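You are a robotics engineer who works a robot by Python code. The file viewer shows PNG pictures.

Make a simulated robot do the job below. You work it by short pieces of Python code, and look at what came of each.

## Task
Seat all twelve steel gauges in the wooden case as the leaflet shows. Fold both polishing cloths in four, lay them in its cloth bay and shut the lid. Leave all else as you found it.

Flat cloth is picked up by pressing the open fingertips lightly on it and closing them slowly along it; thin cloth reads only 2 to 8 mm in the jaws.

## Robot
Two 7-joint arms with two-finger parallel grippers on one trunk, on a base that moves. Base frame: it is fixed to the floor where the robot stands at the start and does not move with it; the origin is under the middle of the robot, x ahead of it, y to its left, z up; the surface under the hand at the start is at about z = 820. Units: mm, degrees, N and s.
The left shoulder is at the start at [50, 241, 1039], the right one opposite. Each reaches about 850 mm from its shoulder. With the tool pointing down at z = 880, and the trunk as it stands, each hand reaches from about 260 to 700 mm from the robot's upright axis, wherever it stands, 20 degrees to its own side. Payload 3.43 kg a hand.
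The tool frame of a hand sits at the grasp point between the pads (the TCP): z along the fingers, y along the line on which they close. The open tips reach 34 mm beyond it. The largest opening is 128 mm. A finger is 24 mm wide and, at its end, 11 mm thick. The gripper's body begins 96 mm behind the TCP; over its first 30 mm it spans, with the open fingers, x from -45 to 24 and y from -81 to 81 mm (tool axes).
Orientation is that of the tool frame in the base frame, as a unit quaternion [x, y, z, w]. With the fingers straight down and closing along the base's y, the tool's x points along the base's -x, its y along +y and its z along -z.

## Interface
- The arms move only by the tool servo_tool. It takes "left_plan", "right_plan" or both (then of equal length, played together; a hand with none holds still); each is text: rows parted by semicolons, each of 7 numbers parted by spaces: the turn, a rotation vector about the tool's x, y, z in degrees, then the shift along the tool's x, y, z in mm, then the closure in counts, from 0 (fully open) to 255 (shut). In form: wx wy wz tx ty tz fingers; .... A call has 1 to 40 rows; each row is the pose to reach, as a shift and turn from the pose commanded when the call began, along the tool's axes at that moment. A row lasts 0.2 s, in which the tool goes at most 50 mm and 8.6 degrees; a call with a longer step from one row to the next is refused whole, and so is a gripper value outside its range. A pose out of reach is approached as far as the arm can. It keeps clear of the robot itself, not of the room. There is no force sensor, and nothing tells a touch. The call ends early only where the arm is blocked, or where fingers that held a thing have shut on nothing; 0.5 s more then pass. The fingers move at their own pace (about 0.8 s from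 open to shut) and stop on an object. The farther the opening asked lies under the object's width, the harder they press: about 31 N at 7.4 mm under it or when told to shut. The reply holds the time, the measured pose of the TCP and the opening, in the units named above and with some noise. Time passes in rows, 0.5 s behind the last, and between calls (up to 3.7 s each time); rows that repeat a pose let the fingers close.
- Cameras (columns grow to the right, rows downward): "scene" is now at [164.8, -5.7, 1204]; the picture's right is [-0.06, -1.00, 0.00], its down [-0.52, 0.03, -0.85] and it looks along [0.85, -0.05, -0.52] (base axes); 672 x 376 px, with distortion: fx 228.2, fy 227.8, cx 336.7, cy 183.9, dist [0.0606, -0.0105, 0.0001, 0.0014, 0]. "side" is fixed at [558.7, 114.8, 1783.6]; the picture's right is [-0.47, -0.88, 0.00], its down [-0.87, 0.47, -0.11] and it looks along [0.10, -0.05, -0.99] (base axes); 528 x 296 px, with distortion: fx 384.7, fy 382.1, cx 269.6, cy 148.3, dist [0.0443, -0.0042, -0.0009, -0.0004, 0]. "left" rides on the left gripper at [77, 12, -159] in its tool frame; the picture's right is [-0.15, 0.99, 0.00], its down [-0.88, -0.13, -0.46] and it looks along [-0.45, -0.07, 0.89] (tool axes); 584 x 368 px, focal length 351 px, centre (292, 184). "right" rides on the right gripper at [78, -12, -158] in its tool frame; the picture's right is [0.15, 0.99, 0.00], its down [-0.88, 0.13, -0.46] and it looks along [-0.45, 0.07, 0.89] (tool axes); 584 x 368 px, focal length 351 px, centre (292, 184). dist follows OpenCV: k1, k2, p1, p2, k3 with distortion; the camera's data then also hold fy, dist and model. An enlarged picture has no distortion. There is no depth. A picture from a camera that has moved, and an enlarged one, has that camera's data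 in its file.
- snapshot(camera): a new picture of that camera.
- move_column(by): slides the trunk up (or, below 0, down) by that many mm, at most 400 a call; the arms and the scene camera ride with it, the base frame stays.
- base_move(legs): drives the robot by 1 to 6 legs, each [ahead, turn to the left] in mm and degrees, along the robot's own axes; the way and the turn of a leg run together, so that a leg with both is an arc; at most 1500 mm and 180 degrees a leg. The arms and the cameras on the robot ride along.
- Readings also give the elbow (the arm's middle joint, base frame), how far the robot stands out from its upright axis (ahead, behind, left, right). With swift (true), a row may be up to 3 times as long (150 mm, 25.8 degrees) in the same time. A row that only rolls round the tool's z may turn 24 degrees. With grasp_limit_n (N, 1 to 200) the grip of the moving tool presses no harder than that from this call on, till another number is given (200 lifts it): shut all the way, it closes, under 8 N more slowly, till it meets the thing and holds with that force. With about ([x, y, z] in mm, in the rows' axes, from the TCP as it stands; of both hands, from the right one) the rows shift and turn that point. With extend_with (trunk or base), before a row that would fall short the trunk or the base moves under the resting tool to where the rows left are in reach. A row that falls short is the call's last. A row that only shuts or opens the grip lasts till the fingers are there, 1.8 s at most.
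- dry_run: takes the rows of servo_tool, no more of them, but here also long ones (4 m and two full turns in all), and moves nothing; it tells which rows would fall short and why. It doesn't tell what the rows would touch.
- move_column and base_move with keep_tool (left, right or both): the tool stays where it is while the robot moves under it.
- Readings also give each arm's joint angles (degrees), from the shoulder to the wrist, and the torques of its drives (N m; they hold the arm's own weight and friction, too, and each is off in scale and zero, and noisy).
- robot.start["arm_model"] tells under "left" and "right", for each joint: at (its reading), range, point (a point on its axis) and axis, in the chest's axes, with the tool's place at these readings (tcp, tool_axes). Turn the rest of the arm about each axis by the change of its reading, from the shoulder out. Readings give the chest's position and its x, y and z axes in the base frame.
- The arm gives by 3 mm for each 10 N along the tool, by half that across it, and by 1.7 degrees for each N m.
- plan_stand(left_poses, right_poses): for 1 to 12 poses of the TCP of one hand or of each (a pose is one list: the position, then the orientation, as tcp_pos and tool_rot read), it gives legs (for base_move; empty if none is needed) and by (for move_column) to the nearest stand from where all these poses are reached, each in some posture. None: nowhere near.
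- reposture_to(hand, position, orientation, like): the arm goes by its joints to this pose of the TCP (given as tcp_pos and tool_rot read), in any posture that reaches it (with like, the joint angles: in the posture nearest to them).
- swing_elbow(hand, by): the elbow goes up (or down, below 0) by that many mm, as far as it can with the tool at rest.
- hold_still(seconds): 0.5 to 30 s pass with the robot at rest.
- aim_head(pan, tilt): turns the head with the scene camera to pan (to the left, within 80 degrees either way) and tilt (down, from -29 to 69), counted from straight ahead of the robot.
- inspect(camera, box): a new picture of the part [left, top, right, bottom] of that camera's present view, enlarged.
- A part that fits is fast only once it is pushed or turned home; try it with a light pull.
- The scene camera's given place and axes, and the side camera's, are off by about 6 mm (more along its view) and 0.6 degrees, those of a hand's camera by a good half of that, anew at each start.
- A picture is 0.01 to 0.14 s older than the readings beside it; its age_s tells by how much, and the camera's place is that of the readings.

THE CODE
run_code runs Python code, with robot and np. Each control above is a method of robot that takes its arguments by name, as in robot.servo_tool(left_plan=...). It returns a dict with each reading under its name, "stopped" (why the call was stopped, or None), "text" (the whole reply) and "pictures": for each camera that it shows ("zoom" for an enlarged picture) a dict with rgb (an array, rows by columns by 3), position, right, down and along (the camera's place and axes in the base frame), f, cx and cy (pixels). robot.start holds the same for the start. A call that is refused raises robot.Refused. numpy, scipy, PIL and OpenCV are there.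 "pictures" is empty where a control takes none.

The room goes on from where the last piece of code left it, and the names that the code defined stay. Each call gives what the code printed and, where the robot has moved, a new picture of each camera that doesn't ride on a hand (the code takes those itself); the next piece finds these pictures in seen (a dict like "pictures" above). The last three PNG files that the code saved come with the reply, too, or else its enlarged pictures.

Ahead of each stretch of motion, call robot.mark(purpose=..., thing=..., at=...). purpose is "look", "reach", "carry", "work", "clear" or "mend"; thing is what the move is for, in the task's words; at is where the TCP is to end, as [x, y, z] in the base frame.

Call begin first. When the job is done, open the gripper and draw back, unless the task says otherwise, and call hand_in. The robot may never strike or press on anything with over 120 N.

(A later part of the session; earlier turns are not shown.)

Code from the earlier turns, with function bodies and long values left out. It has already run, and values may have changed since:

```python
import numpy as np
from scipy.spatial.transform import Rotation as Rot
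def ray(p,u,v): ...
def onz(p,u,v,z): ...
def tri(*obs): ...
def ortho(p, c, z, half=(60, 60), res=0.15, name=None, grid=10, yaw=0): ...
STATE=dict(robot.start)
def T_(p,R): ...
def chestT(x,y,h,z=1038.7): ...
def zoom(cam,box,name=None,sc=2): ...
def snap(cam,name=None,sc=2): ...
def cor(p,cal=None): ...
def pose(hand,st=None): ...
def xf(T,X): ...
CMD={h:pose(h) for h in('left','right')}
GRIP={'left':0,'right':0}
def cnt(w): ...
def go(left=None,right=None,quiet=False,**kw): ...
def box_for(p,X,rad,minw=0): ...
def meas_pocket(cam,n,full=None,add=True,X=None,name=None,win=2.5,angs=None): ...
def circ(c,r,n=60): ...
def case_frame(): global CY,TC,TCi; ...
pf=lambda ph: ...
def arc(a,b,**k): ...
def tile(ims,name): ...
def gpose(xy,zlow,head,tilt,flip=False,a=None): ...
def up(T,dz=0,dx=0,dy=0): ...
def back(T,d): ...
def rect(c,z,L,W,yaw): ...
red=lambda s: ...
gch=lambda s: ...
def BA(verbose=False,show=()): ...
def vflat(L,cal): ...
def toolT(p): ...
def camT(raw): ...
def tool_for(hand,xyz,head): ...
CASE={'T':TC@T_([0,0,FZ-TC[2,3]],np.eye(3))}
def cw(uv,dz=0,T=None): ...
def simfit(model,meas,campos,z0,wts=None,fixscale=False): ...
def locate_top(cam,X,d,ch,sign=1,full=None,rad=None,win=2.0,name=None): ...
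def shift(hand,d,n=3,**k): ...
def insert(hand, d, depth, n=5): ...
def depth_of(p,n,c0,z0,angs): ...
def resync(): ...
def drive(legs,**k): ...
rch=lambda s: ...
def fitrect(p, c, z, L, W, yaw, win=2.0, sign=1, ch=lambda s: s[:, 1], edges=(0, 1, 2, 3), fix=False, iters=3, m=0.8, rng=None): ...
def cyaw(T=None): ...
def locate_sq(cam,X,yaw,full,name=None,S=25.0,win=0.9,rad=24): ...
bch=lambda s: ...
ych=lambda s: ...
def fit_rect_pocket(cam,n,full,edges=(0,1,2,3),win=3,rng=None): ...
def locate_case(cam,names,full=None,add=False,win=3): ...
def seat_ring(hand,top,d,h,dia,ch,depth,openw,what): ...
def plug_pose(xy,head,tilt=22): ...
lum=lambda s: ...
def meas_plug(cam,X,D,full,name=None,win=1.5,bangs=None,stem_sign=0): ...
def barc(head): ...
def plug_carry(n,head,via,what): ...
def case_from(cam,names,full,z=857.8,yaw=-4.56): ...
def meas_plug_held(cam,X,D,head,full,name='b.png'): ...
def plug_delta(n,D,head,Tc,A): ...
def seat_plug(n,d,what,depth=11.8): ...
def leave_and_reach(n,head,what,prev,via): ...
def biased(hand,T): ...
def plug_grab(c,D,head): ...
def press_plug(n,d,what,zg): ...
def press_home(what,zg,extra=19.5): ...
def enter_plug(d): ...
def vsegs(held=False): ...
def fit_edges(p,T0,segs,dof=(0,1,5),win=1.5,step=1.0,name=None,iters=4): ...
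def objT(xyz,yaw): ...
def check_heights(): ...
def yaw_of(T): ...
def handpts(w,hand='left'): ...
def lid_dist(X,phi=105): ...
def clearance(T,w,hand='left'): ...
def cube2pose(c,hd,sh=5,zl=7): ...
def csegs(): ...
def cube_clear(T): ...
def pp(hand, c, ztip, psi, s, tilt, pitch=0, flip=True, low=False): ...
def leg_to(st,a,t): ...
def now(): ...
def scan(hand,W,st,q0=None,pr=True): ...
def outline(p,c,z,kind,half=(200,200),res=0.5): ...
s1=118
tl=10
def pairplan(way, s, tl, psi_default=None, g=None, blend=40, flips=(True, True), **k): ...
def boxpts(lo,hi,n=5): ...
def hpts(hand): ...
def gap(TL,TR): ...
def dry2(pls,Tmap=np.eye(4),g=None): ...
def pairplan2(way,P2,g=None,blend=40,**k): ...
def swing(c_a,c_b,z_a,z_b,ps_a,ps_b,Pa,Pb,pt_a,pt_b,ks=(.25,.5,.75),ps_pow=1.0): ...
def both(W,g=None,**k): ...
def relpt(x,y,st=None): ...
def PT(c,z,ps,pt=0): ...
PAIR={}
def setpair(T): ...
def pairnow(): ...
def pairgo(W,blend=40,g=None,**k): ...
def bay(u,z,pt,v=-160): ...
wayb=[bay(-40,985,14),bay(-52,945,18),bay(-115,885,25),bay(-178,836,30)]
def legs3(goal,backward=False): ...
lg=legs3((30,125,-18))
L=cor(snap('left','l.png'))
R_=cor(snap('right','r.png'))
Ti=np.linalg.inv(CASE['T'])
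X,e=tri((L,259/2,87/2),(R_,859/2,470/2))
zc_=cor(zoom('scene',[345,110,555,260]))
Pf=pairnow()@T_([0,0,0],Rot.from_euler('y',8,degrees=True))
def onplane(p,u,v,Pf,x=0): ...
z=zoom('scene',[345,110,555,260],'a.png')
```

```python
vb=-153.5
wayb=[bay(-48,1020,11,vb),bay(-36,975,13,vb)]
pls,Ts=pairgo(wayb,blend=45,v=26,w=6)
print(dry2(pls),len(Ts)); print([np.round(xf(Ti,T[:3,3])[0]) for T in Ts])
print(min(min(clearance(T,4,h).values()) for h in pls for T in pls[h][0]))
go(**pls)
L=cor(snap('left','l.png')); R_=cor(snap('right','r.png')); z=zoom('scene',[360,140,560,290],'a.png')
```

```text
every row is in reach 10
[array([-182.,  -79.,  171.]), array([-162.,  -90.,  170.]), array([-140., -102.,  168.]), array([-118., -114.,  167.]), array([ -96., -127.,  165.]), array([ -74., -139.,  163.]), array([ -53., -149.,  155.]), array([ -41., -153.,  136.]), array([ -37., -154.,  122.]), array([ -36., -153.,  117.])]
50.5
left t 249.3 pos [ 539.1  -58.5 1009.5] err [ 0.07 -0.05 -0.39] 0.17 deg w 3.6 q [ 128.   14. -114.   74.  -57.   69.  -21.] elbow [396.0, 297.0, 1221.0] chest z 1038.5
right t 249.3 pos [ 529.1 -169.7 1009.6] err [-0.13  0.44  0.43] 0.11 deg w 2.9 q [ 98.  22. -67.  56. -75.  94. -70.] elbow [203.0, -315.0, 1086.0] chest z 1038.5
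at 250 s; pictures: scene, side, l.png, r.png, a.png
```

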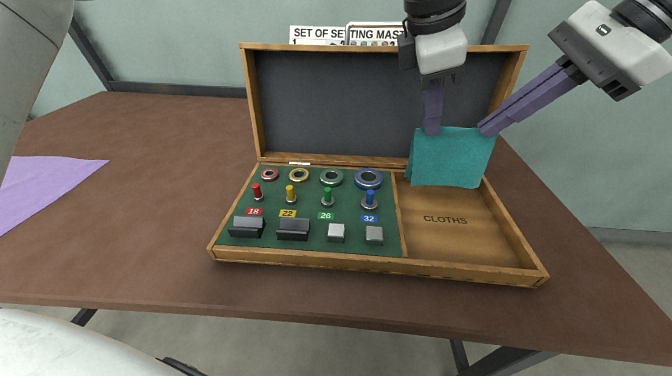

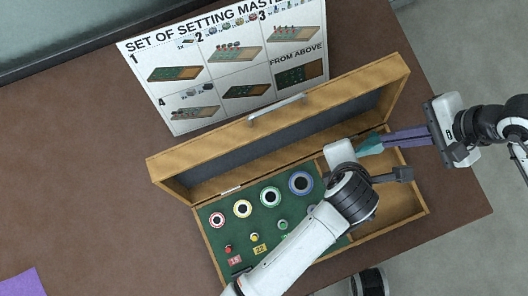

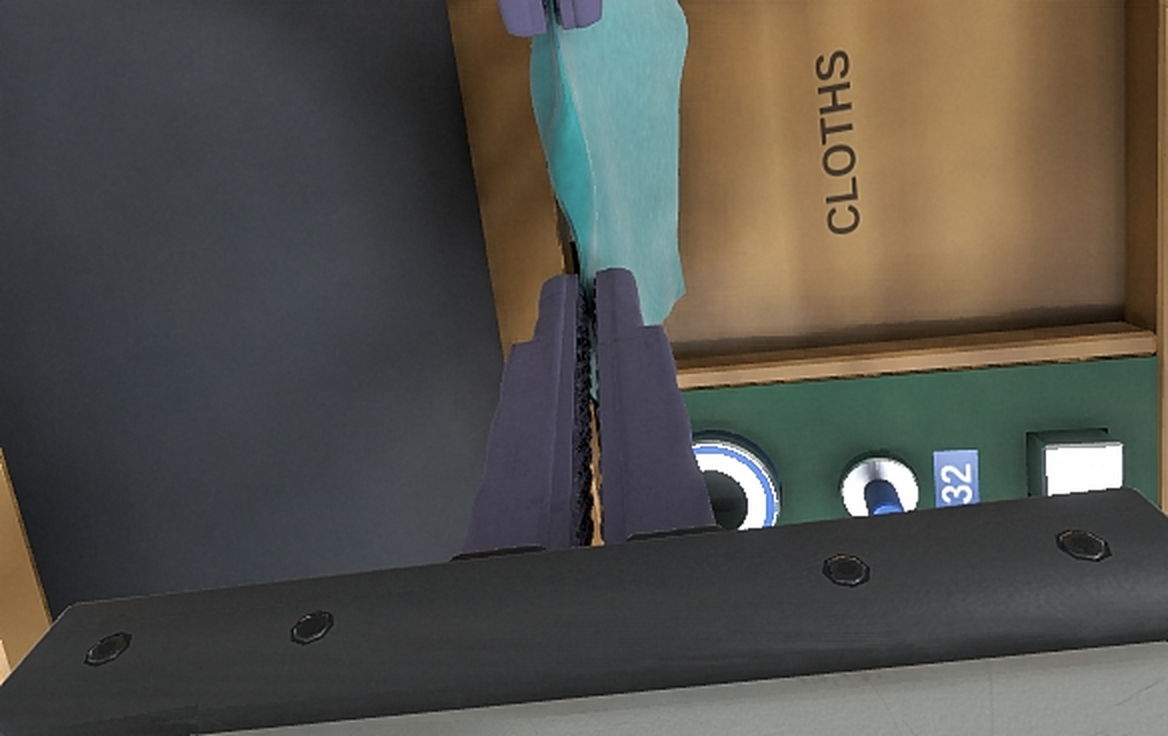

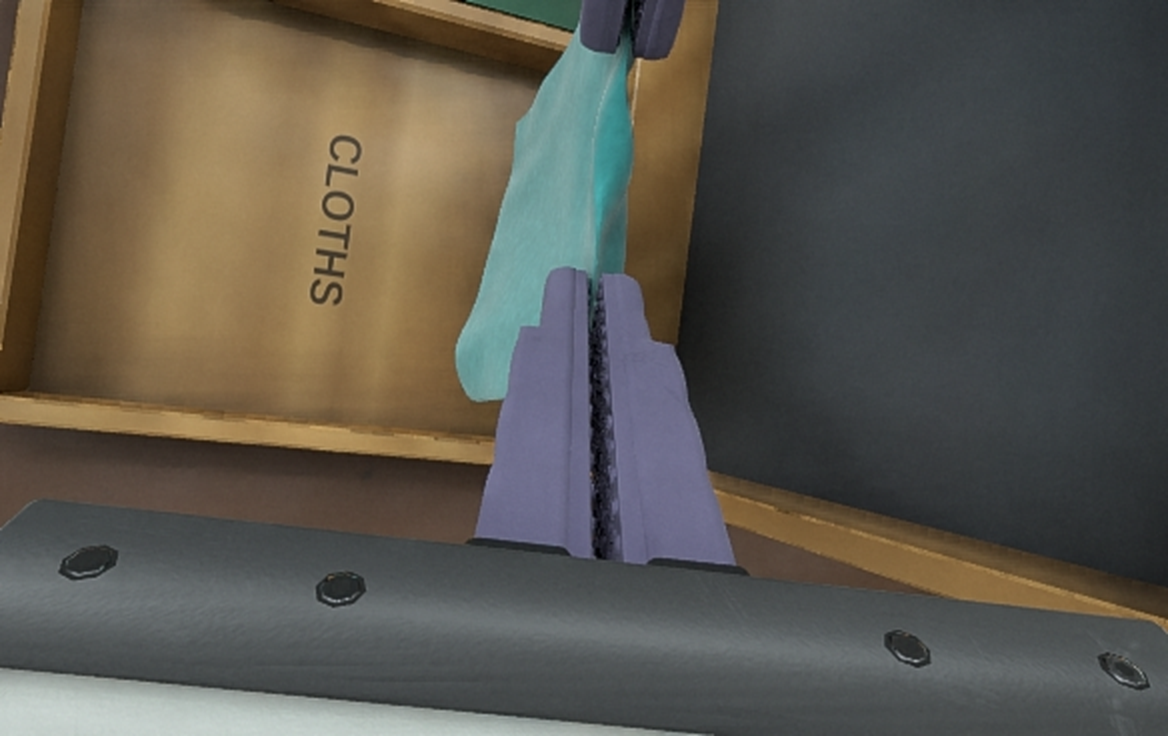

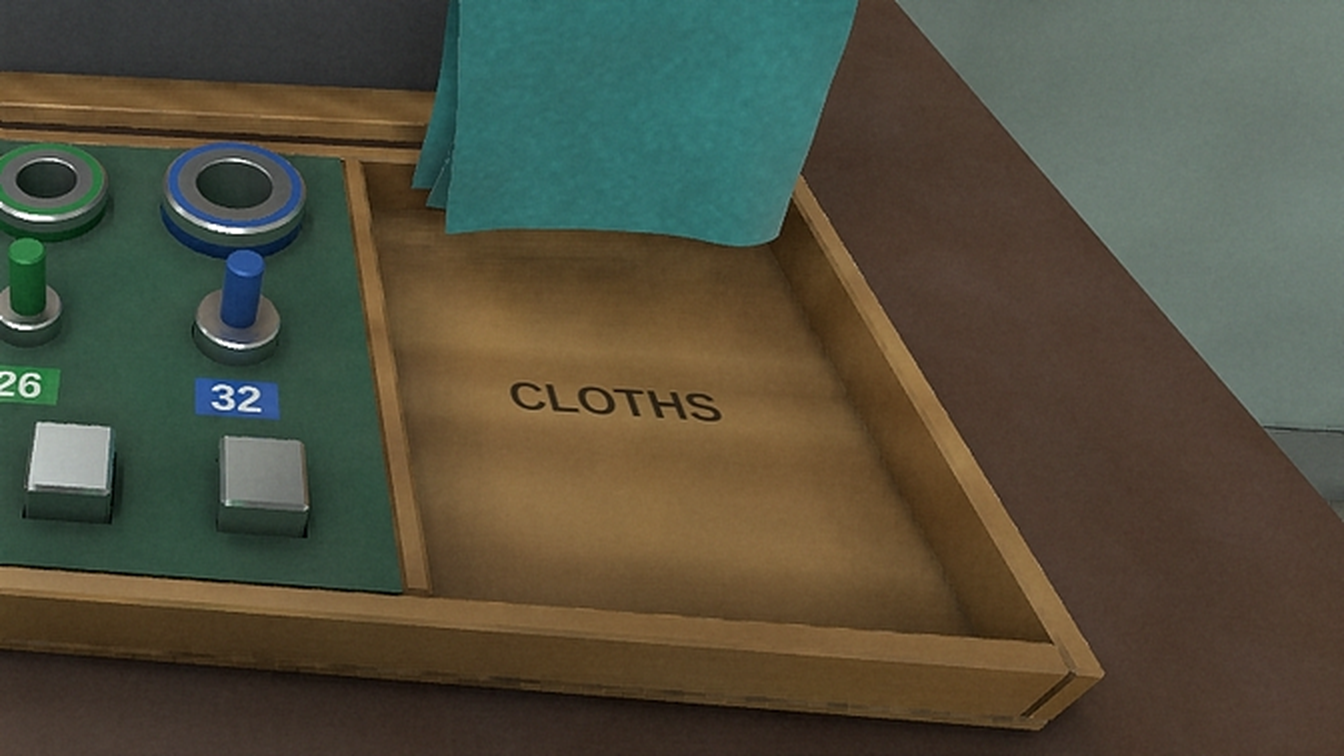

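```python
z=cor(z)
X,e=tri((z,511/2,397/2),(L,843/2,236/2),(R_,346/2,135/2)); print('C',X,xf(Ti,X),e)
X,e=tri((z,721/2,410/2),(L,833/2,50/2),(R_,326/2,307/2)); print('S',X,xf(Ti,X),e)
X,e=tri((z,446/2,232/2),(L,685/2,295/2),(R_,517/2,122/2)); print('near-left corner',X,xf(Ti,X),e)
X,e=tri((z,745/2,246/2),(R_,456/2,355/2)); print('near-right bulge',X,xf(Ti,X),e)
X,e=tri((z,779/2,237/2),(R_,478/2,400/2)); print('near-right corner',X,xf(Ti,X),e)
```

```text
C [460.63 -68.31 828.29] [[-119.85 -116.91  -29.71]] [1.0, 0.6, 0.8]
S [ 454.17 -148.97  828.25] [[-119.88 -197.82  -29.75]] [0.7, 0.8, 1.5]
near-left corner [536.08 -56.94 847.9 ] [[-45.55 -99.58 -10.1 ]] [0.3, 1.0, 1.3]
near-right bulge [ 511.5  -168.84  863.24] [[ -61.15 -213.08    5.24]] [1.4, 1.4]
near-right corner [ 522.46 -188.98  858.61] [[ -48.63 -232.28    0.61]] [1.9, 1.9]
at 250 s; pictures: none, as the robot has not moved
```

```python
wayb=[bay(-38,957,15,vb),bay(-75,932,19,vb),bay(-135,882,24,vb),bay(-189,837,27,vb)]
pls,Ts=pairgo(wayb,blend=25,v=17,w=6)
print(dry2(pls),len(Ts)); print([np.round(xf(Ti,T[:3,3])[0]) for T in Ts])
for h in pls:
    P_=xf(Ti,xf(pls[h][0][-1],[[a,b,c] for a in(-12,12) for b in(-13,13) for c in(34,5)])); print(h,P_.min(0),P_.max(0))
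go(**pls)
L=cor(snap('left','l.png')); R_=cor(snap('right','r.png'))
```

```text
every row is in reach 15
[array([ -37., -154.,  112.]), array([ -42., -153.,   98.]), array([ -55., -154.,   88.]), array([ -68., -153.,   79.]), array([ -81., -153.,   69.]), array([ -93., -154.,   59.]), array([-106., -154.,   49.]), array([-118., -154.,   38.]), array([-130., -154.,   28.]), array([-143., -154.,   18.]), array([-155., -154.,    7.]), array([-167., -154.,   -3.]), array([-179., -154.,  -13.]), array([-187., -154.,  -19.]), array([-189., -154.,  -21.])]
left [-214.65 -122.06  -26.69] [-175.75  -90.74   16.  ]
right [-216.56 -221.21  -27.3 ] [-176.65 -186.4    17.36]
left t 253.5 pos [378.5 -45.9 871. ] err [ 0.2  -0.27  1.71] 0.24 deg w 3.6 q [ 142.    0. -125.  121.  -93.   43.   42.] elbow [329.0, 246.0, 1274.0] chest z 1038.2
right t 253.5 pos [ 370.  -157.2  872.2] err [1.31 0.14 3.83] 0.74 deg w 2.9 q [ 74.  63. -68. 122. -86.  62. -57.] elbow [15.0, -420.0, 1001.0] chest z 1038.2
at 254 s; pictures: scene, side, l.png, r.png
```

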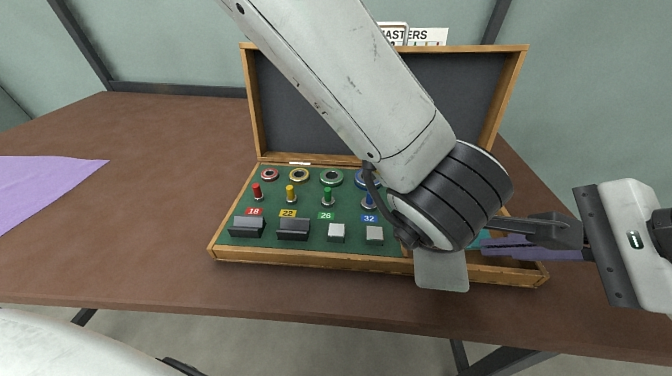

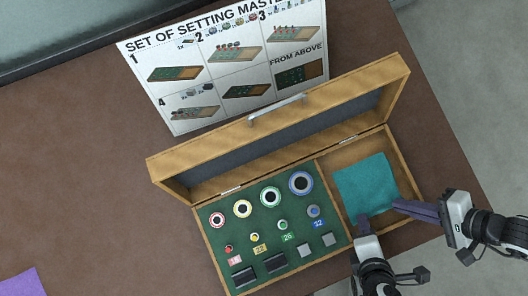

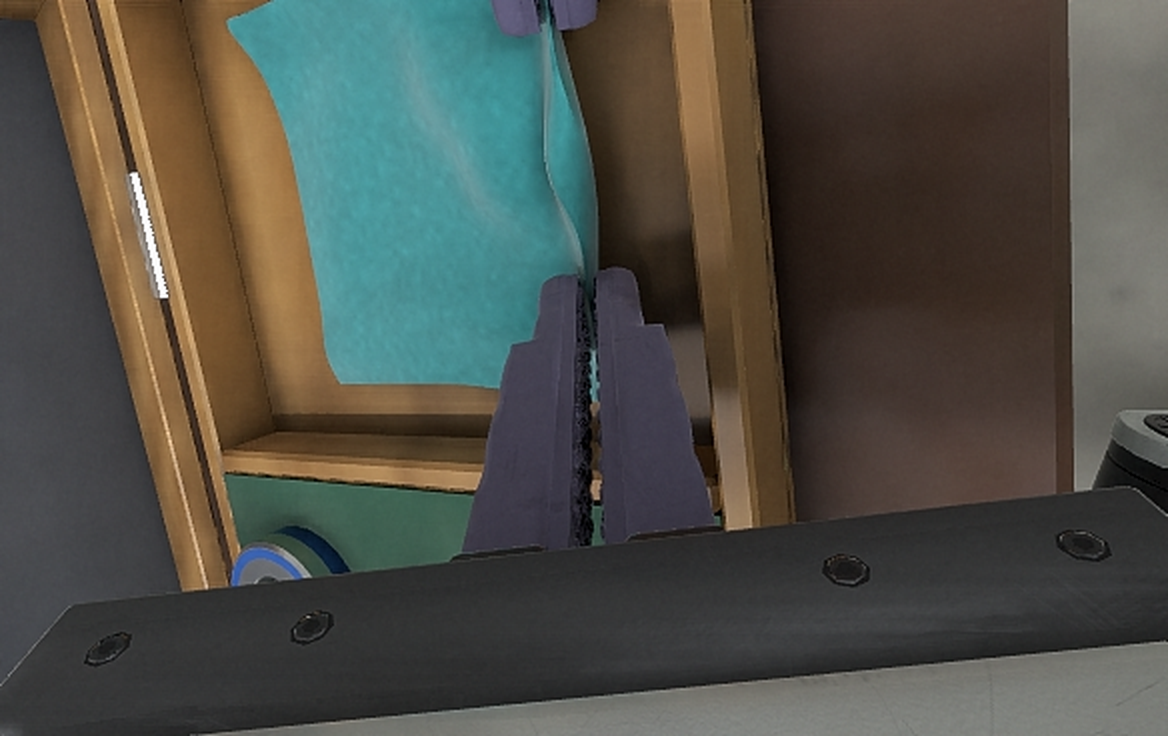

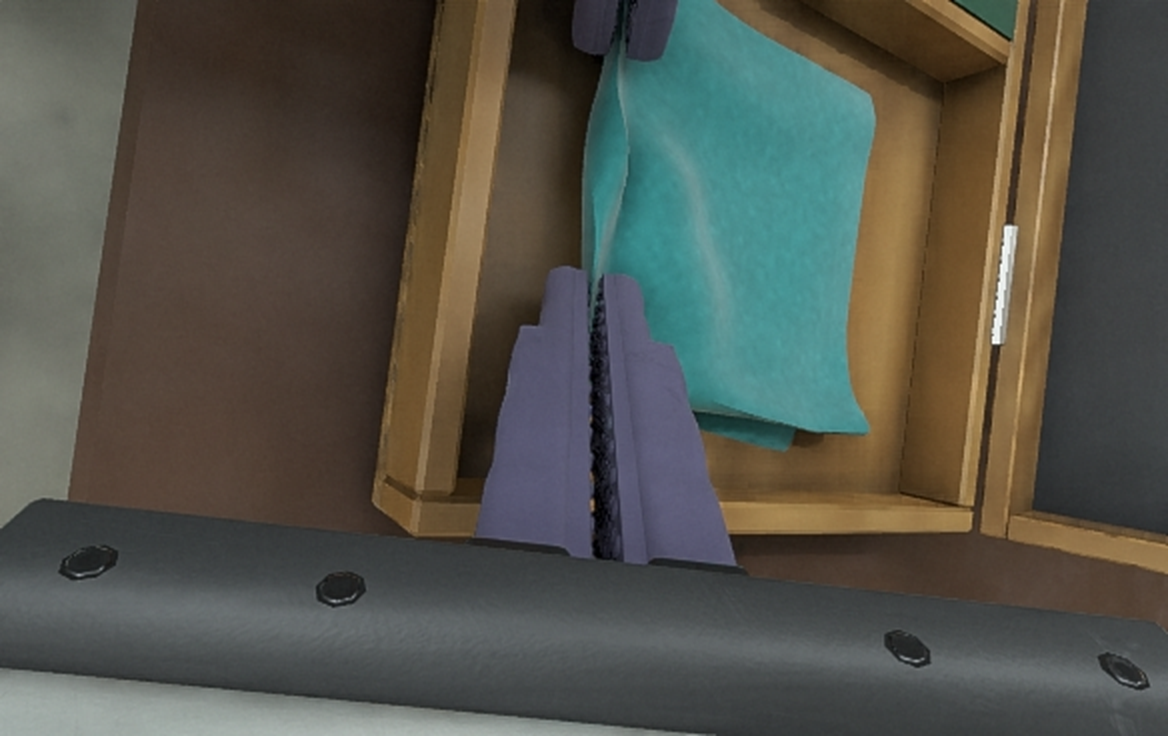

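```python
z1=cor(zoom('right',[290,20,490,240],'a.png'))
z2=cor(zoom('left',[90,0,330,220],'b.png'))
z3=cor(zoom('side',[315,130,425,235]))
ortho(z3,cw((-120,-160))[:2],833,half=(125,110),res=0.3,name='c.png',grid=20,yaw=-4.56)
```

```text
at 254 s; pictures: a.png, b.png, c.png
```

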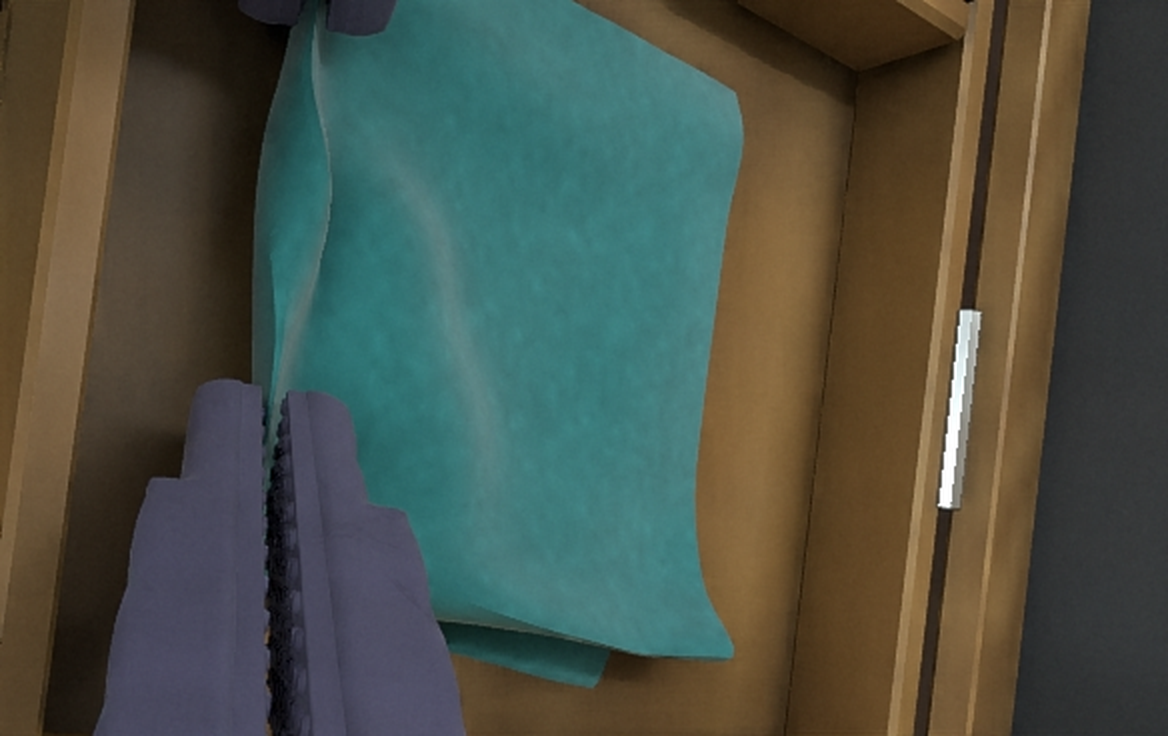

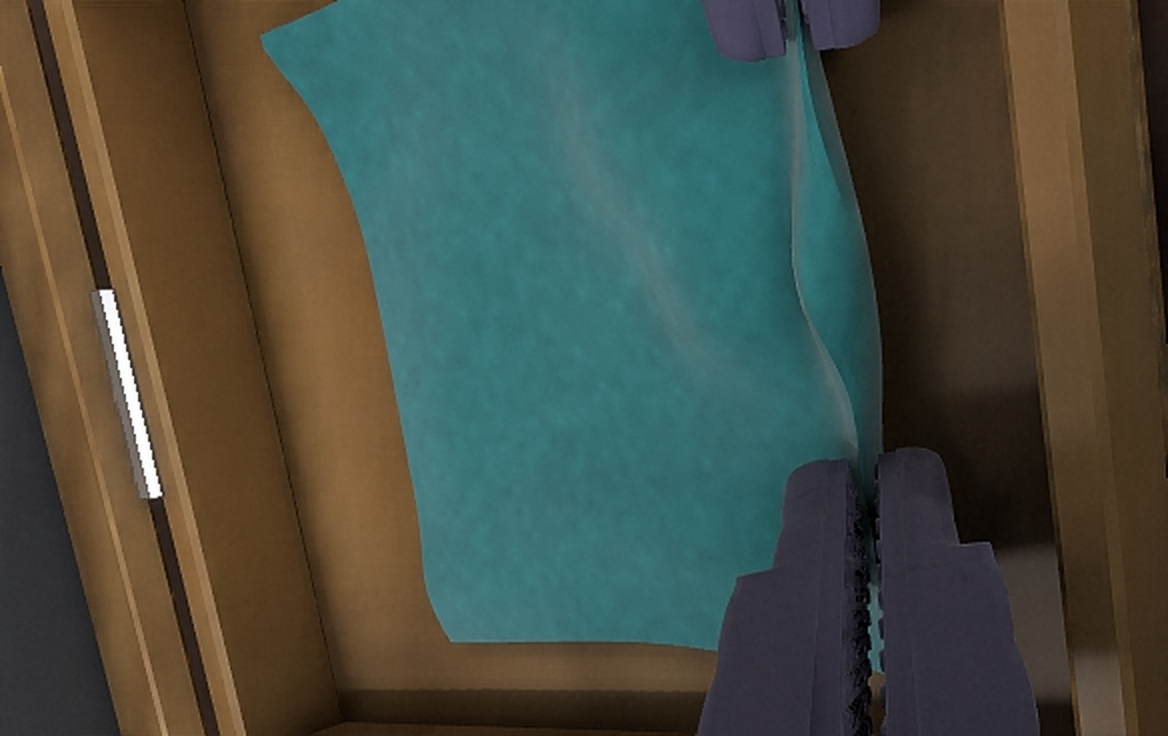

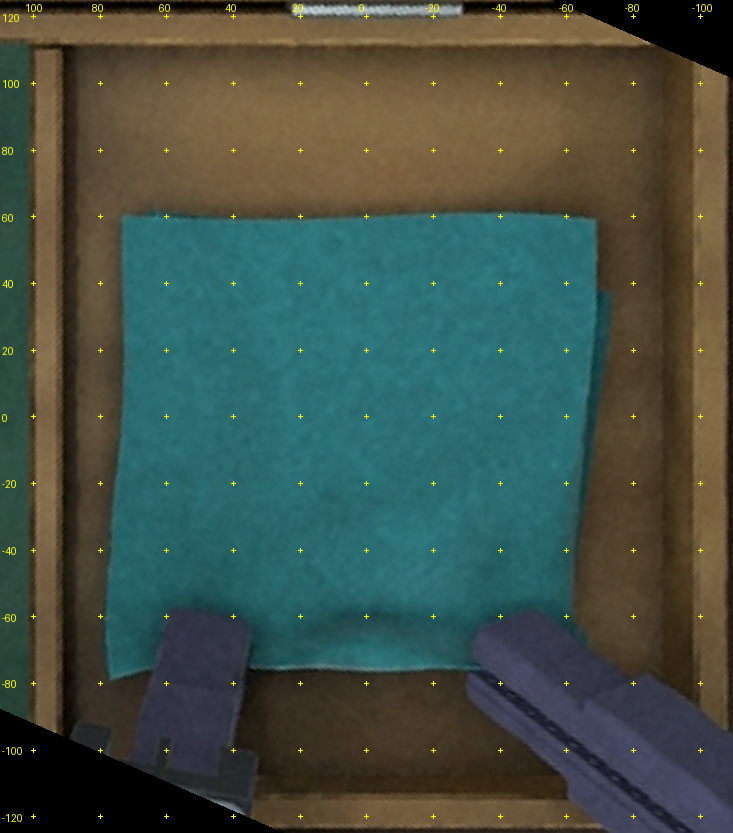

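```python
robot.mark(purpose='clear',thing='folded teal polishing cloth in the cloth bay',at=[float(a) for a in up(back(CMD['right'],30),25)[:3,3]])
go(**{h:([up(CMD[h],3),up(CMD[h],6),up(CMD[h],7),up(back(CMD[h],6),9),up(back(CMD[h],18),15),up(back(CMD[h],30),25)],[255]+[cnt(16)]*5) for h in('left','right')})
z1=cor(zoom('right',[230,0,490,240],'a.png'))
z2=cor(zoom('left',[120,0,380,220],'b.png'))
z3=cor(zoom('side',[315,130,425,235]))
ortho(z3,cw((-120,-160))[:2],833,half=(125,110),res=0.3,name='c.png',grid=20,yaw=-4.56)
```

```text
left t 255.2 pos [365.2 -36.5 920.3] err [-0.69 -0.42  0.43] 0.24 deg w 15.5 q [ 146.    6. -119.  122.  -82.   48.   34.] elbow [319.0, 281.0, 1291.0] chest z 1038.0
right t 255.2 pos [ 355.5 -170.4  917.2] err [-0.09  0.02  0.23] 0.23 deg w 15.8 q [ 78.  65. -63. 122. -79.  68. -57.] elbow [5.0, -423.0, 1017.0] chest z 1038.0
at 255 s; pictures: scene, side, a.png, b.png, c.png
```

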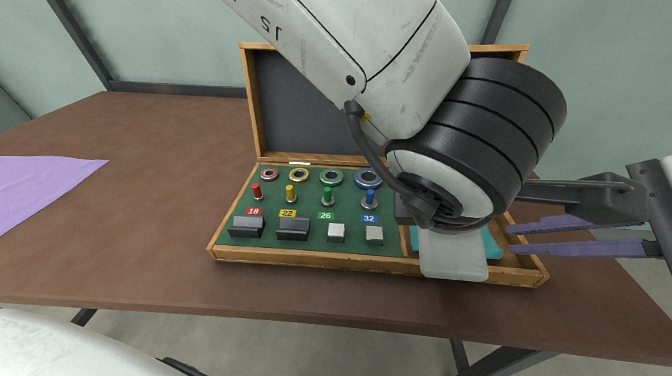

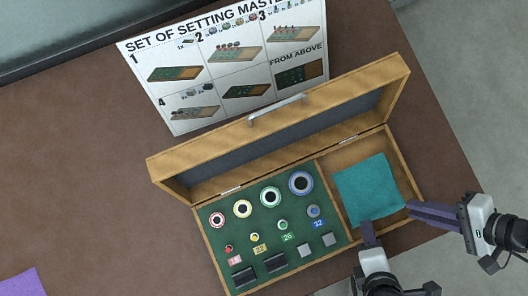

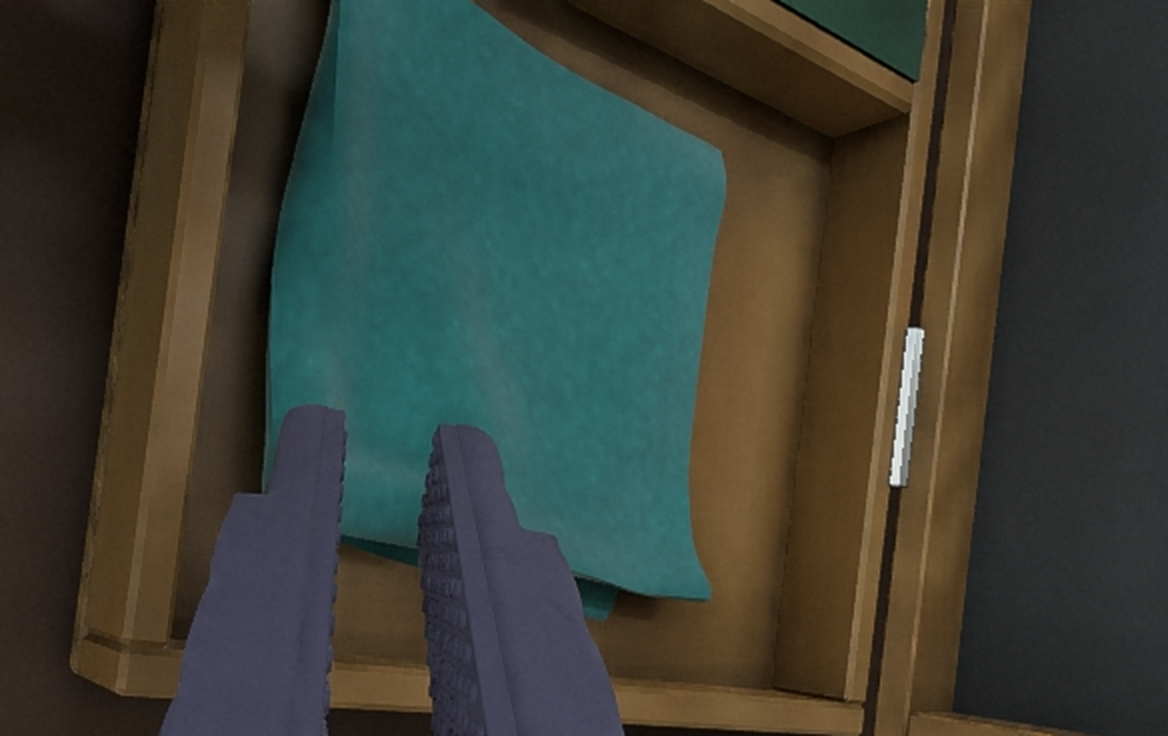

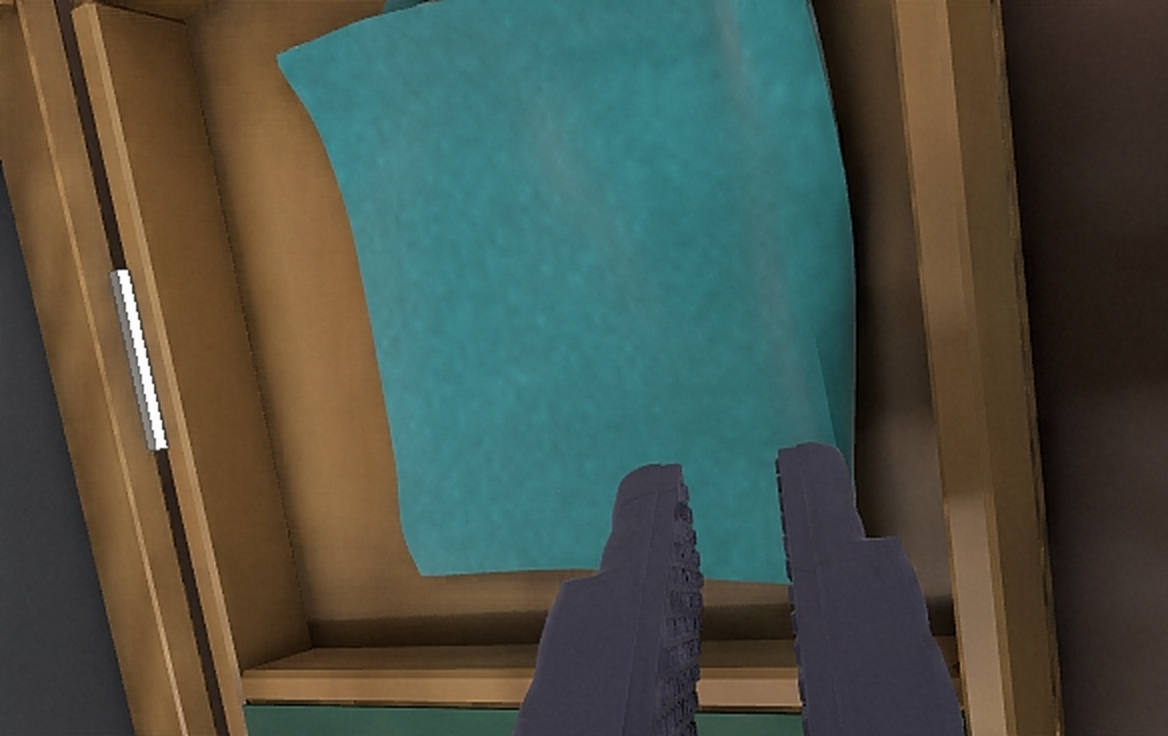

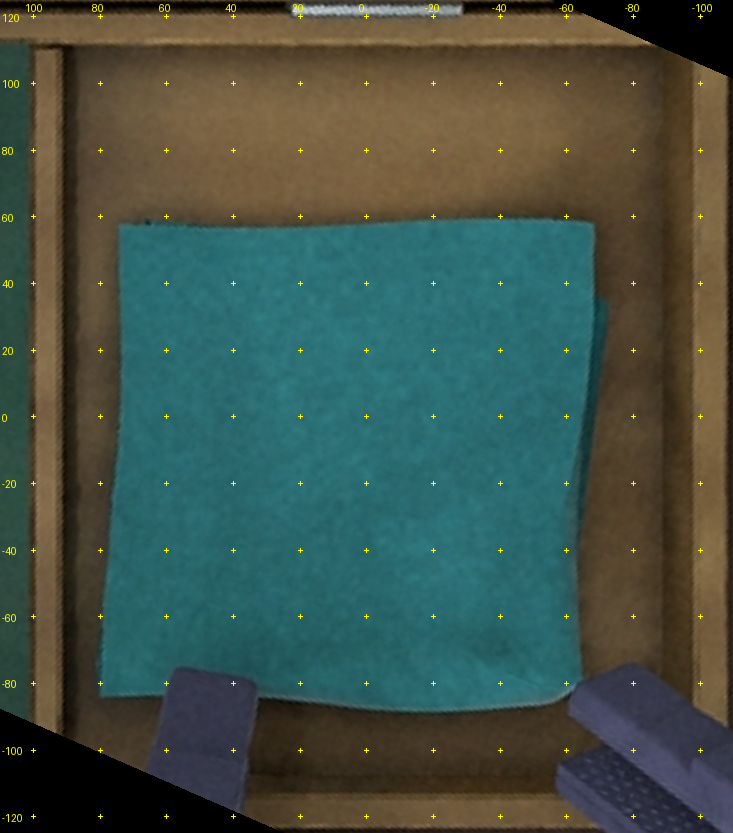

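```python
from scipy.optimize import fsolve
def legs_arc(goal,arc=110,backward=False,first_arc=0):
    st=now(); wrap=lambda t:(t+180)%360-180; sg=-1 if backward else 1
    a=np.degrees(np.arctan2(goal[1]-st[1],goal[0]-st[0]))+(180 if backward else 0); a=st[2]+wrap(a-st[2])
    def mk(x): return [[first_arc,x[0]-st[2]],[x[1],0],[arc,wrap(goal[2]-x[0])]]
    def F_(x):
        s=st
        for l in mk(x): s=leg_to(s,*l)
        return [s[0]-goal[0],s[1]-goal[1]]
    x=fsolve(F_,[a,sg*np.hypot(goal[0]-st[0],goal[1]-st[1])]); return [[round(float(a),1),round(float(b),1)] for a,b in mk(x)]
SP=(80,685,12); lg=legs_arc(SP,100); print(lg)
hd0=now()[2]; cp=np.array([531.,845])
W={h:[up(CMD[h],45,8,0),pp(h,relpt(410,45),945,hd0-15.5,118,10,0)] for h in('left','right')}
pls=both(W,g=[cnt(16),cnt(44)],blend=25)
print(dry2(pls),[gap(a,b) for a,b in zip(pls['left'][0],pls['right'][0])])
for h in pls: print([np.round(xf(a,[0,0,34])[0]) for a in pls[h][0]])
for t in np.linspace(0,lg[0][1],8):
    Tk=chestT(now()[0],now()[1],hd0+t)@np.linalg.inv(chestT(*now())); print([min(clearance(Tk@pls[h][0][-1],44,h).values()) for h in pls])
```

```text
[[0.0, 110.3], [483.6, 0.0], [100.0, -76.7]]
every row is in reach [57, 51, 52, 55, 59, 64, 70, 77, 82, 84]
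[array([382., -47., 902.]), array([390., -42., 930.]), array([404., -20., 937.]), array([417.,   3., 938.]), array([431.,  26., 939.]), array([444.,  49., 940.]), array([457.,  73., 942.]), array([470.,  95., 943.]), array([478., 109., 945.]), array([481., 114., 945.])]
[array([ 373., -156.,  903.]), array([ 375., -150.,  930.]), array([ 371., -139.,  936.]), array([ 365., -128.,  938.]), array([ 360., -117.,  939.]), array([ 354., -105.,  940.]), array([348., -94., 942.]), array([342., -83., 944.]), array([338., -75., 945.]), array([337., -73., 945.])]
[88.4, 223.4]
[115.1, 188.8]
[182.2, 183.4]
[295.9, 198.3]
[426.9, 241.1]
[544.9, 327.0]
[660.3, 422.6]
[765.2, 526.3]
at 255 s; pictures: scene, side
```

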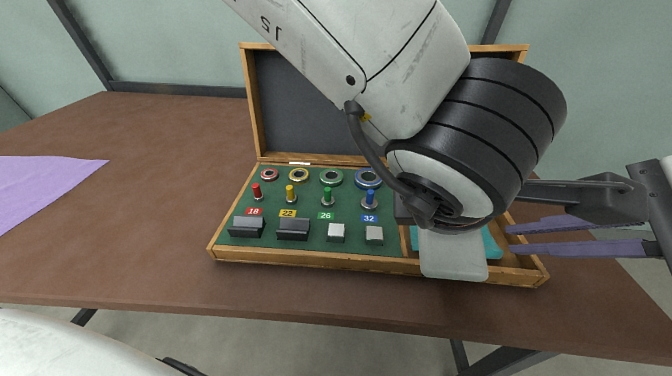

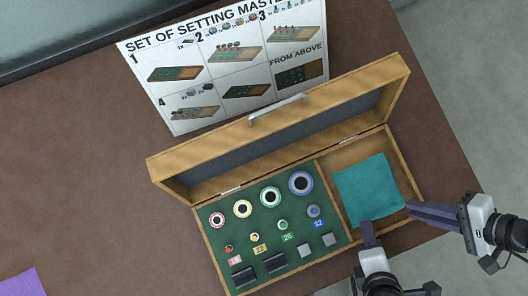

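```python
robot.mark(purpose='reach',thing='purple polishing cloth',at=[float(a) for a in pp('right',cp,822,-3.5,118,10)[:3,3]])
go(**pls)
el=np.array(STATE['right_elbow']); rad=np.hypot(el[0]-now()[0],el[1]-now()[1]); print(rad,el,STATE['stands out'])
if rad<535 and el[2]>1000:
    drive(lg)
    S=cor(snap('scene'))
```

```text
left t 257.5 pos [484.1 119.4 978.4] err [-0.23  0.71 -0.08] 0.03 deg w 44.6 q [ 130.   39. -114.   95.  -52.   86.  -56.] elbow [398.0, 431.0, 1194.0] chest z 1037.5
right t 257.5 pos [332.9 -77.7 978.5] err [-0.43  0.11  0.02] 0.35 deg w 43.9 q [103.  32. -71. 111. -71.  99.   9.] elbow [160.0, -350.0, 1105.0] chest z 1037.5
502.8022374651887 [ 160. -350. 1105.] [520.0, 280.0, 500.0, 460.0]
stopped None t 268.3 base [94.8, 680.1, 11.0] chest [94.2, 680.8, 1038.1] L [496.4, 927.8, 978.0] R [476.1, 681.7, 978.4]
at 268 s; pictures: scene, side
```

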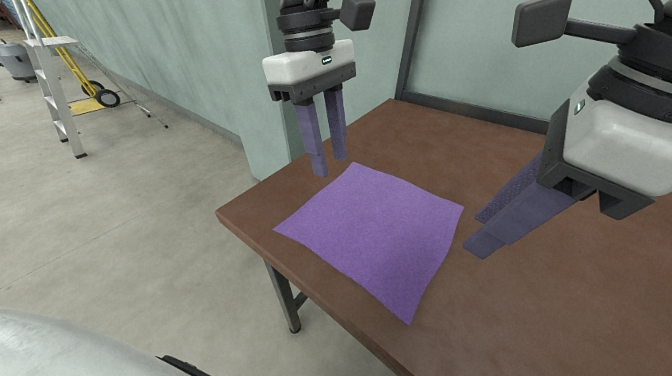

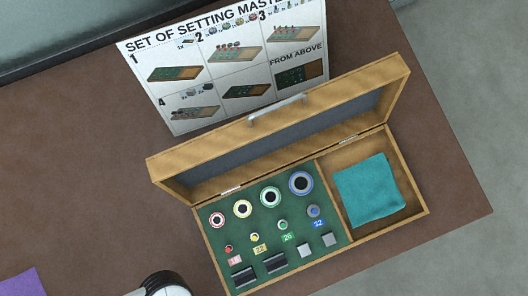

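```python
zt=cor(zoom('scene',[230,140,520,335]))
ortho(zt,cp,820.5,half=(180,190),res=0.35,name='a.png',grid=20)
O=outline(zt,cp,820.5,'purple')
K=[O[np.argmax(O@np.array(d))] for d in[(1,1),(1,-1),(-1,-1),(-1,1)]]; print(K)
cp=np.mean(K,0); e1=(K[0]-K[3])+(K[1]-K[2]); e2=(K[0]-K[1])+(K[3]-K[2])
print(cp,np.degrees(np.arctan2(e1[1],e1[0])),np.degrees(np.arctan2(e2[1],e2[0]))-90)
psi=(np.degrees(np.arctan2(e1[1],e1[0]))+np.degrees(np.arctan2(e2[1],e2[0]))-90)/2
f=np.array([np.cos(np.radians(psi)),np.sin(np.radians(psi))]); lat=np.array([-f[1],f[0]]); U=(O-cp)@f; V=(O-cp)@lat
for v in(-122,-60,0,60,122):
    k=np.abs(V-v)<1; print(v,U[k].min(),U[k].max())
k=np.abs(U)<3; print(V[k].min(),V[k].max())
```

```text
[array([676.75, 974.75]), array([661.75, 697.75]), array([392.75, 774.75]), array([397.75, 995.75])]
[532.25 860.75] -10.139145768898956 -2.299799421791988
-122 -31.06556984594632 146.1736113434124
-60 -130.2701878207074 144.3731059457675
0 -133.89641578819206 146.92823763409294
60 -136.36602372011768 137.88855016796373
122 -38.83789634792189 132.6628136752734
-159.63504781247497 121.1449765981784
at 268 s; pictures: a.png
```

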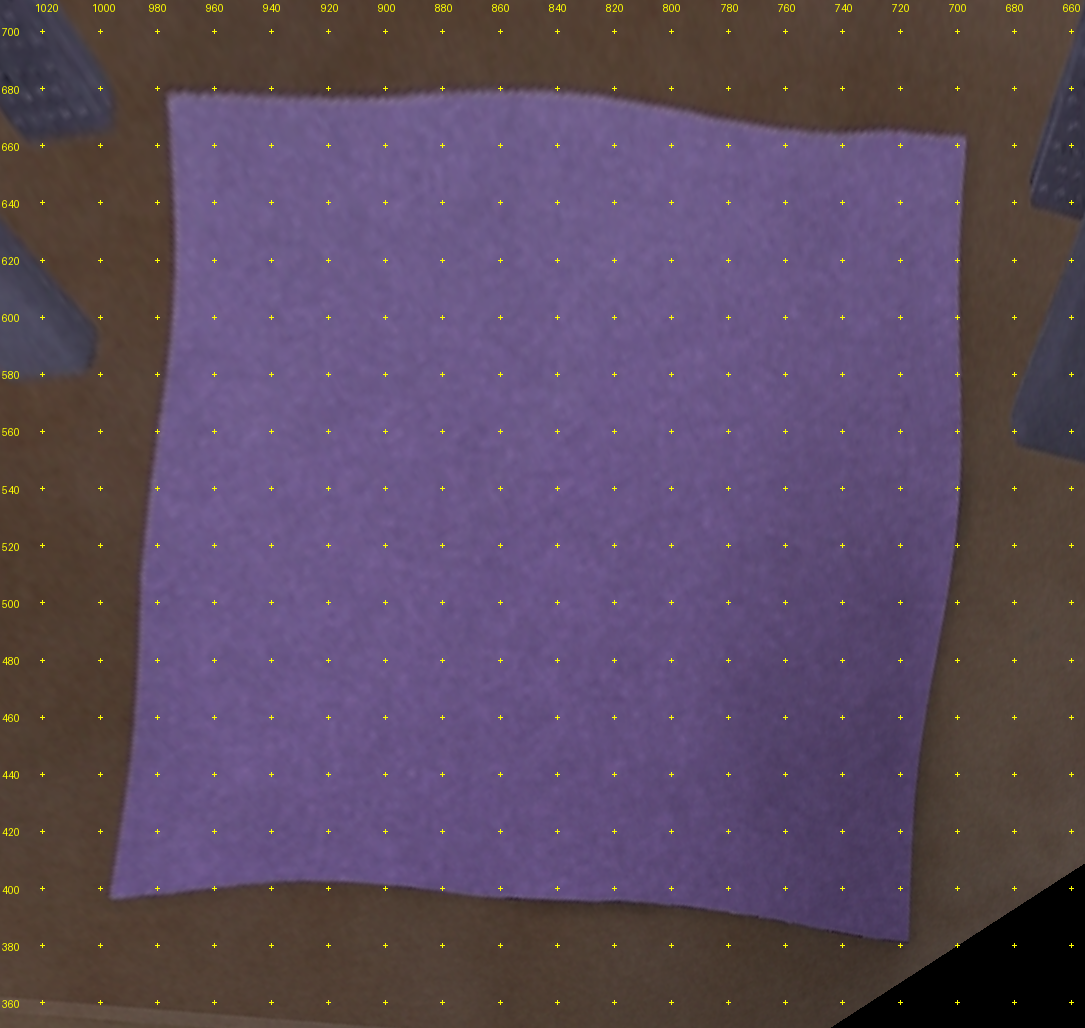

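```python
cp=np.array([530.,846.6]); psi=-3.6
f=np.array([np.cos(np.radians(psi)),np.sin(np.radians(psi))]); lat=np.array([-f[1],f[0]])
c1=cp+1.5*f-3*lat
W={h:[pp(h,c1-8*f,872,psi,s1,tl),pp(h,c1,827,psi,s1,tl,low=True)] for h in('left','right')}
pls=both(W,g=[cnt(44)]*2,blend=35,v=30)
print(dry2(pls))
go(**pls)
L=cor(snap('left','l.png')); R_=cor(snap('right','r.png'))
```

```text
every row is in reach
left t 270.1 pos [541.2 967.2 862.1] err [ 0.22  0.15 -0.21] 0.17 deg w 44.6 q [ 117.   40. -119.   91.  -61.   75.  -63.] elbow [284.0, 1152.0, 1142.0] chest z 1038.8
right t 270.1 pos [524.1 719.8 862.1] err [ 0.57 -0.05 -0.21] 0.18 deg w 43.9 q [ 92.  28. -82. 104. -86.  88.   2.] elbow [492.0, 383.0, 1051.0] chest z 1038.8
at 270 s; pictures: scene, side, l.png, r.png
```

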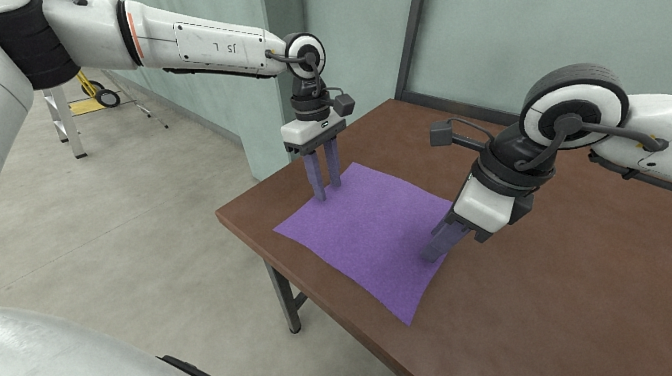

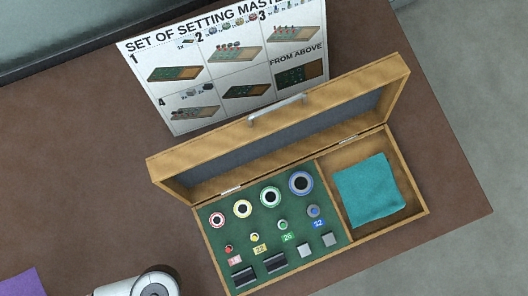

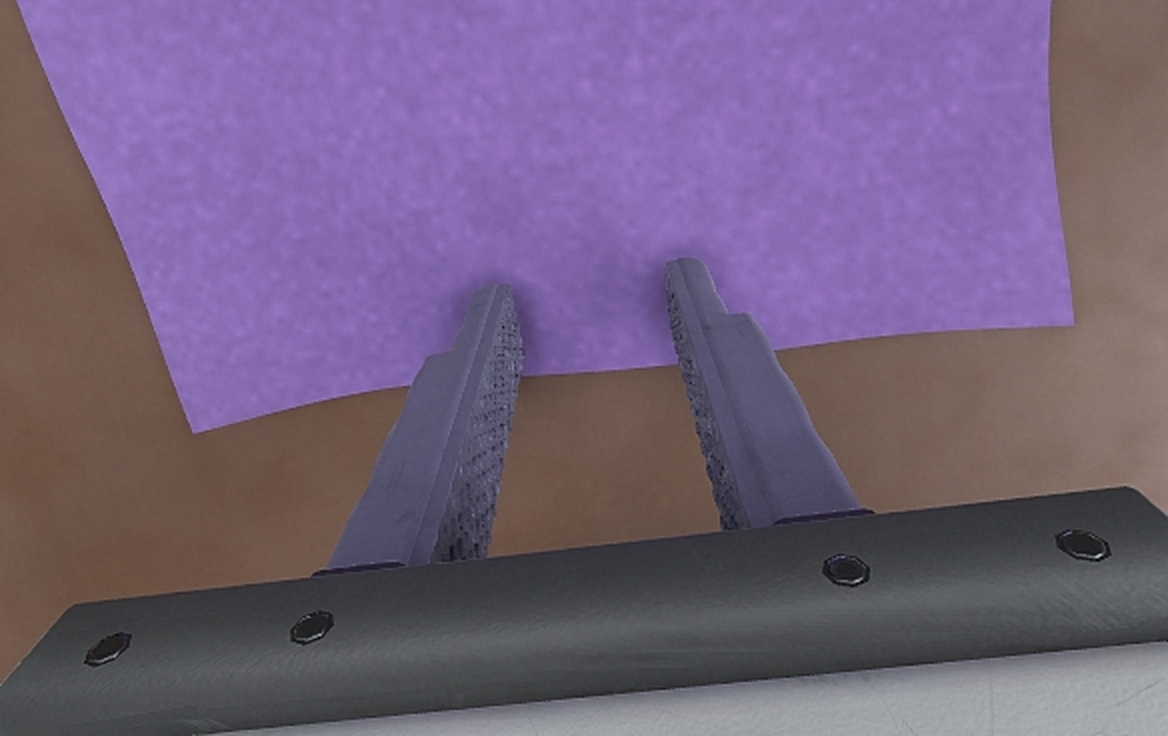

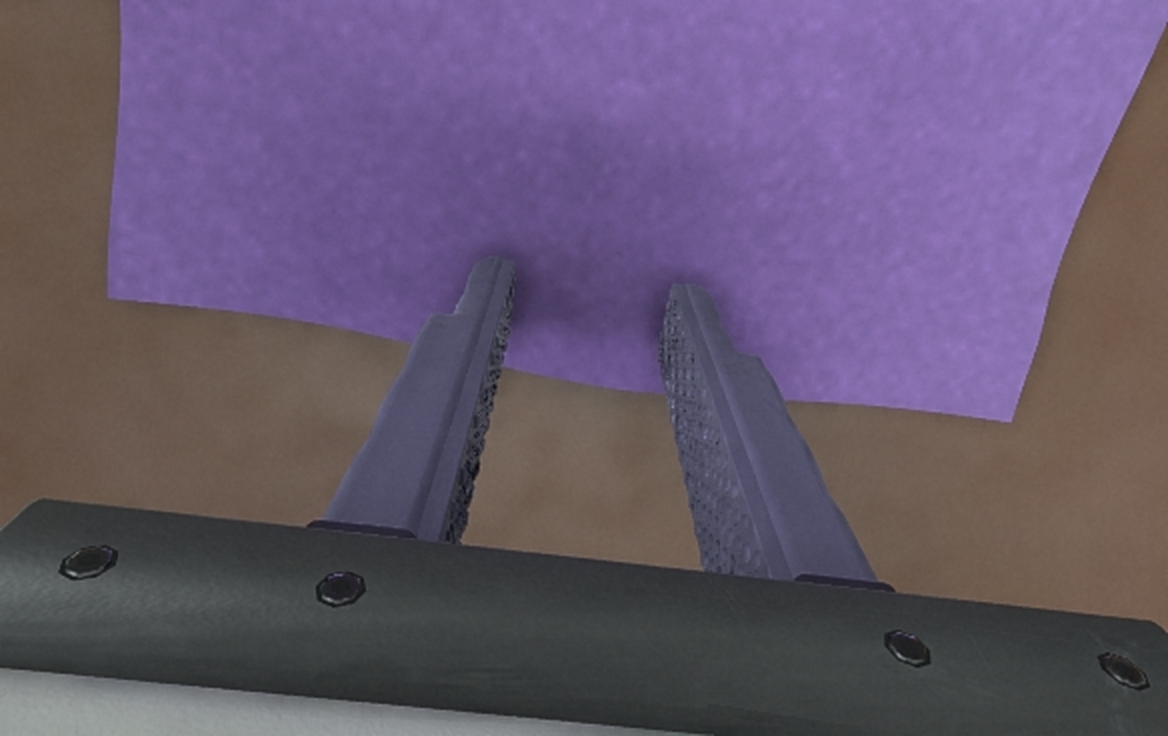

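```python
e0={h:pose(h)[:3,3]-CMD[h][:3,3] for h in('left','right')}
pls={h:([up(CMD[h],-dz) for dz in(3,5.8,7.4,8)],[GRIP[h]]*4) for h in('left','right')}
go(**pls,quiet=True)
give={h:pose(h)[2,3]-CMD[h][2,3]-e0[h][2] for h in pls}; print(give)
if min(give.values())>1.2:
    robot.mark(purpose='work',thing='purple polishing cloth: first fold',at=[float(a) for a in pp('right',c1-35*f,833,psi,s1,tl,30)[:3,3]])
    gs=[cnt(w) for w in(37,30,23,16)]+[255]
    go(**{h:([CMD[h]]*len(gs),gs) for h in('left','right')})
    L=cor(snap('left','l.png')); R_=cor(snap('right','r.png'))
```

```text
{'left': np.float64(2.8999999999999773), 'right': np.float64(3.0)}
left t 275.0 pos [541.  966.2 857. ] err [ 0.02 -0.85  2.69] 0.23 deg w 2.2 q [ 116.   40. -119.   91.  -61.   74.  -63.] elbow [285.0, 1153.0, 1140.0] chest z 1038.8
right t 275.0 pos [522.9 719.8 857. ] err [-0.63 -0.05  2.69] 0.07 deg w 2.5 q [ 91.  28. -82. 105. -87.  88.   2.] elbow [492.0, 382.0, 1048.0] chest z 1038.8
at 275 s; pictures: scene, side, l.png, r.png
```

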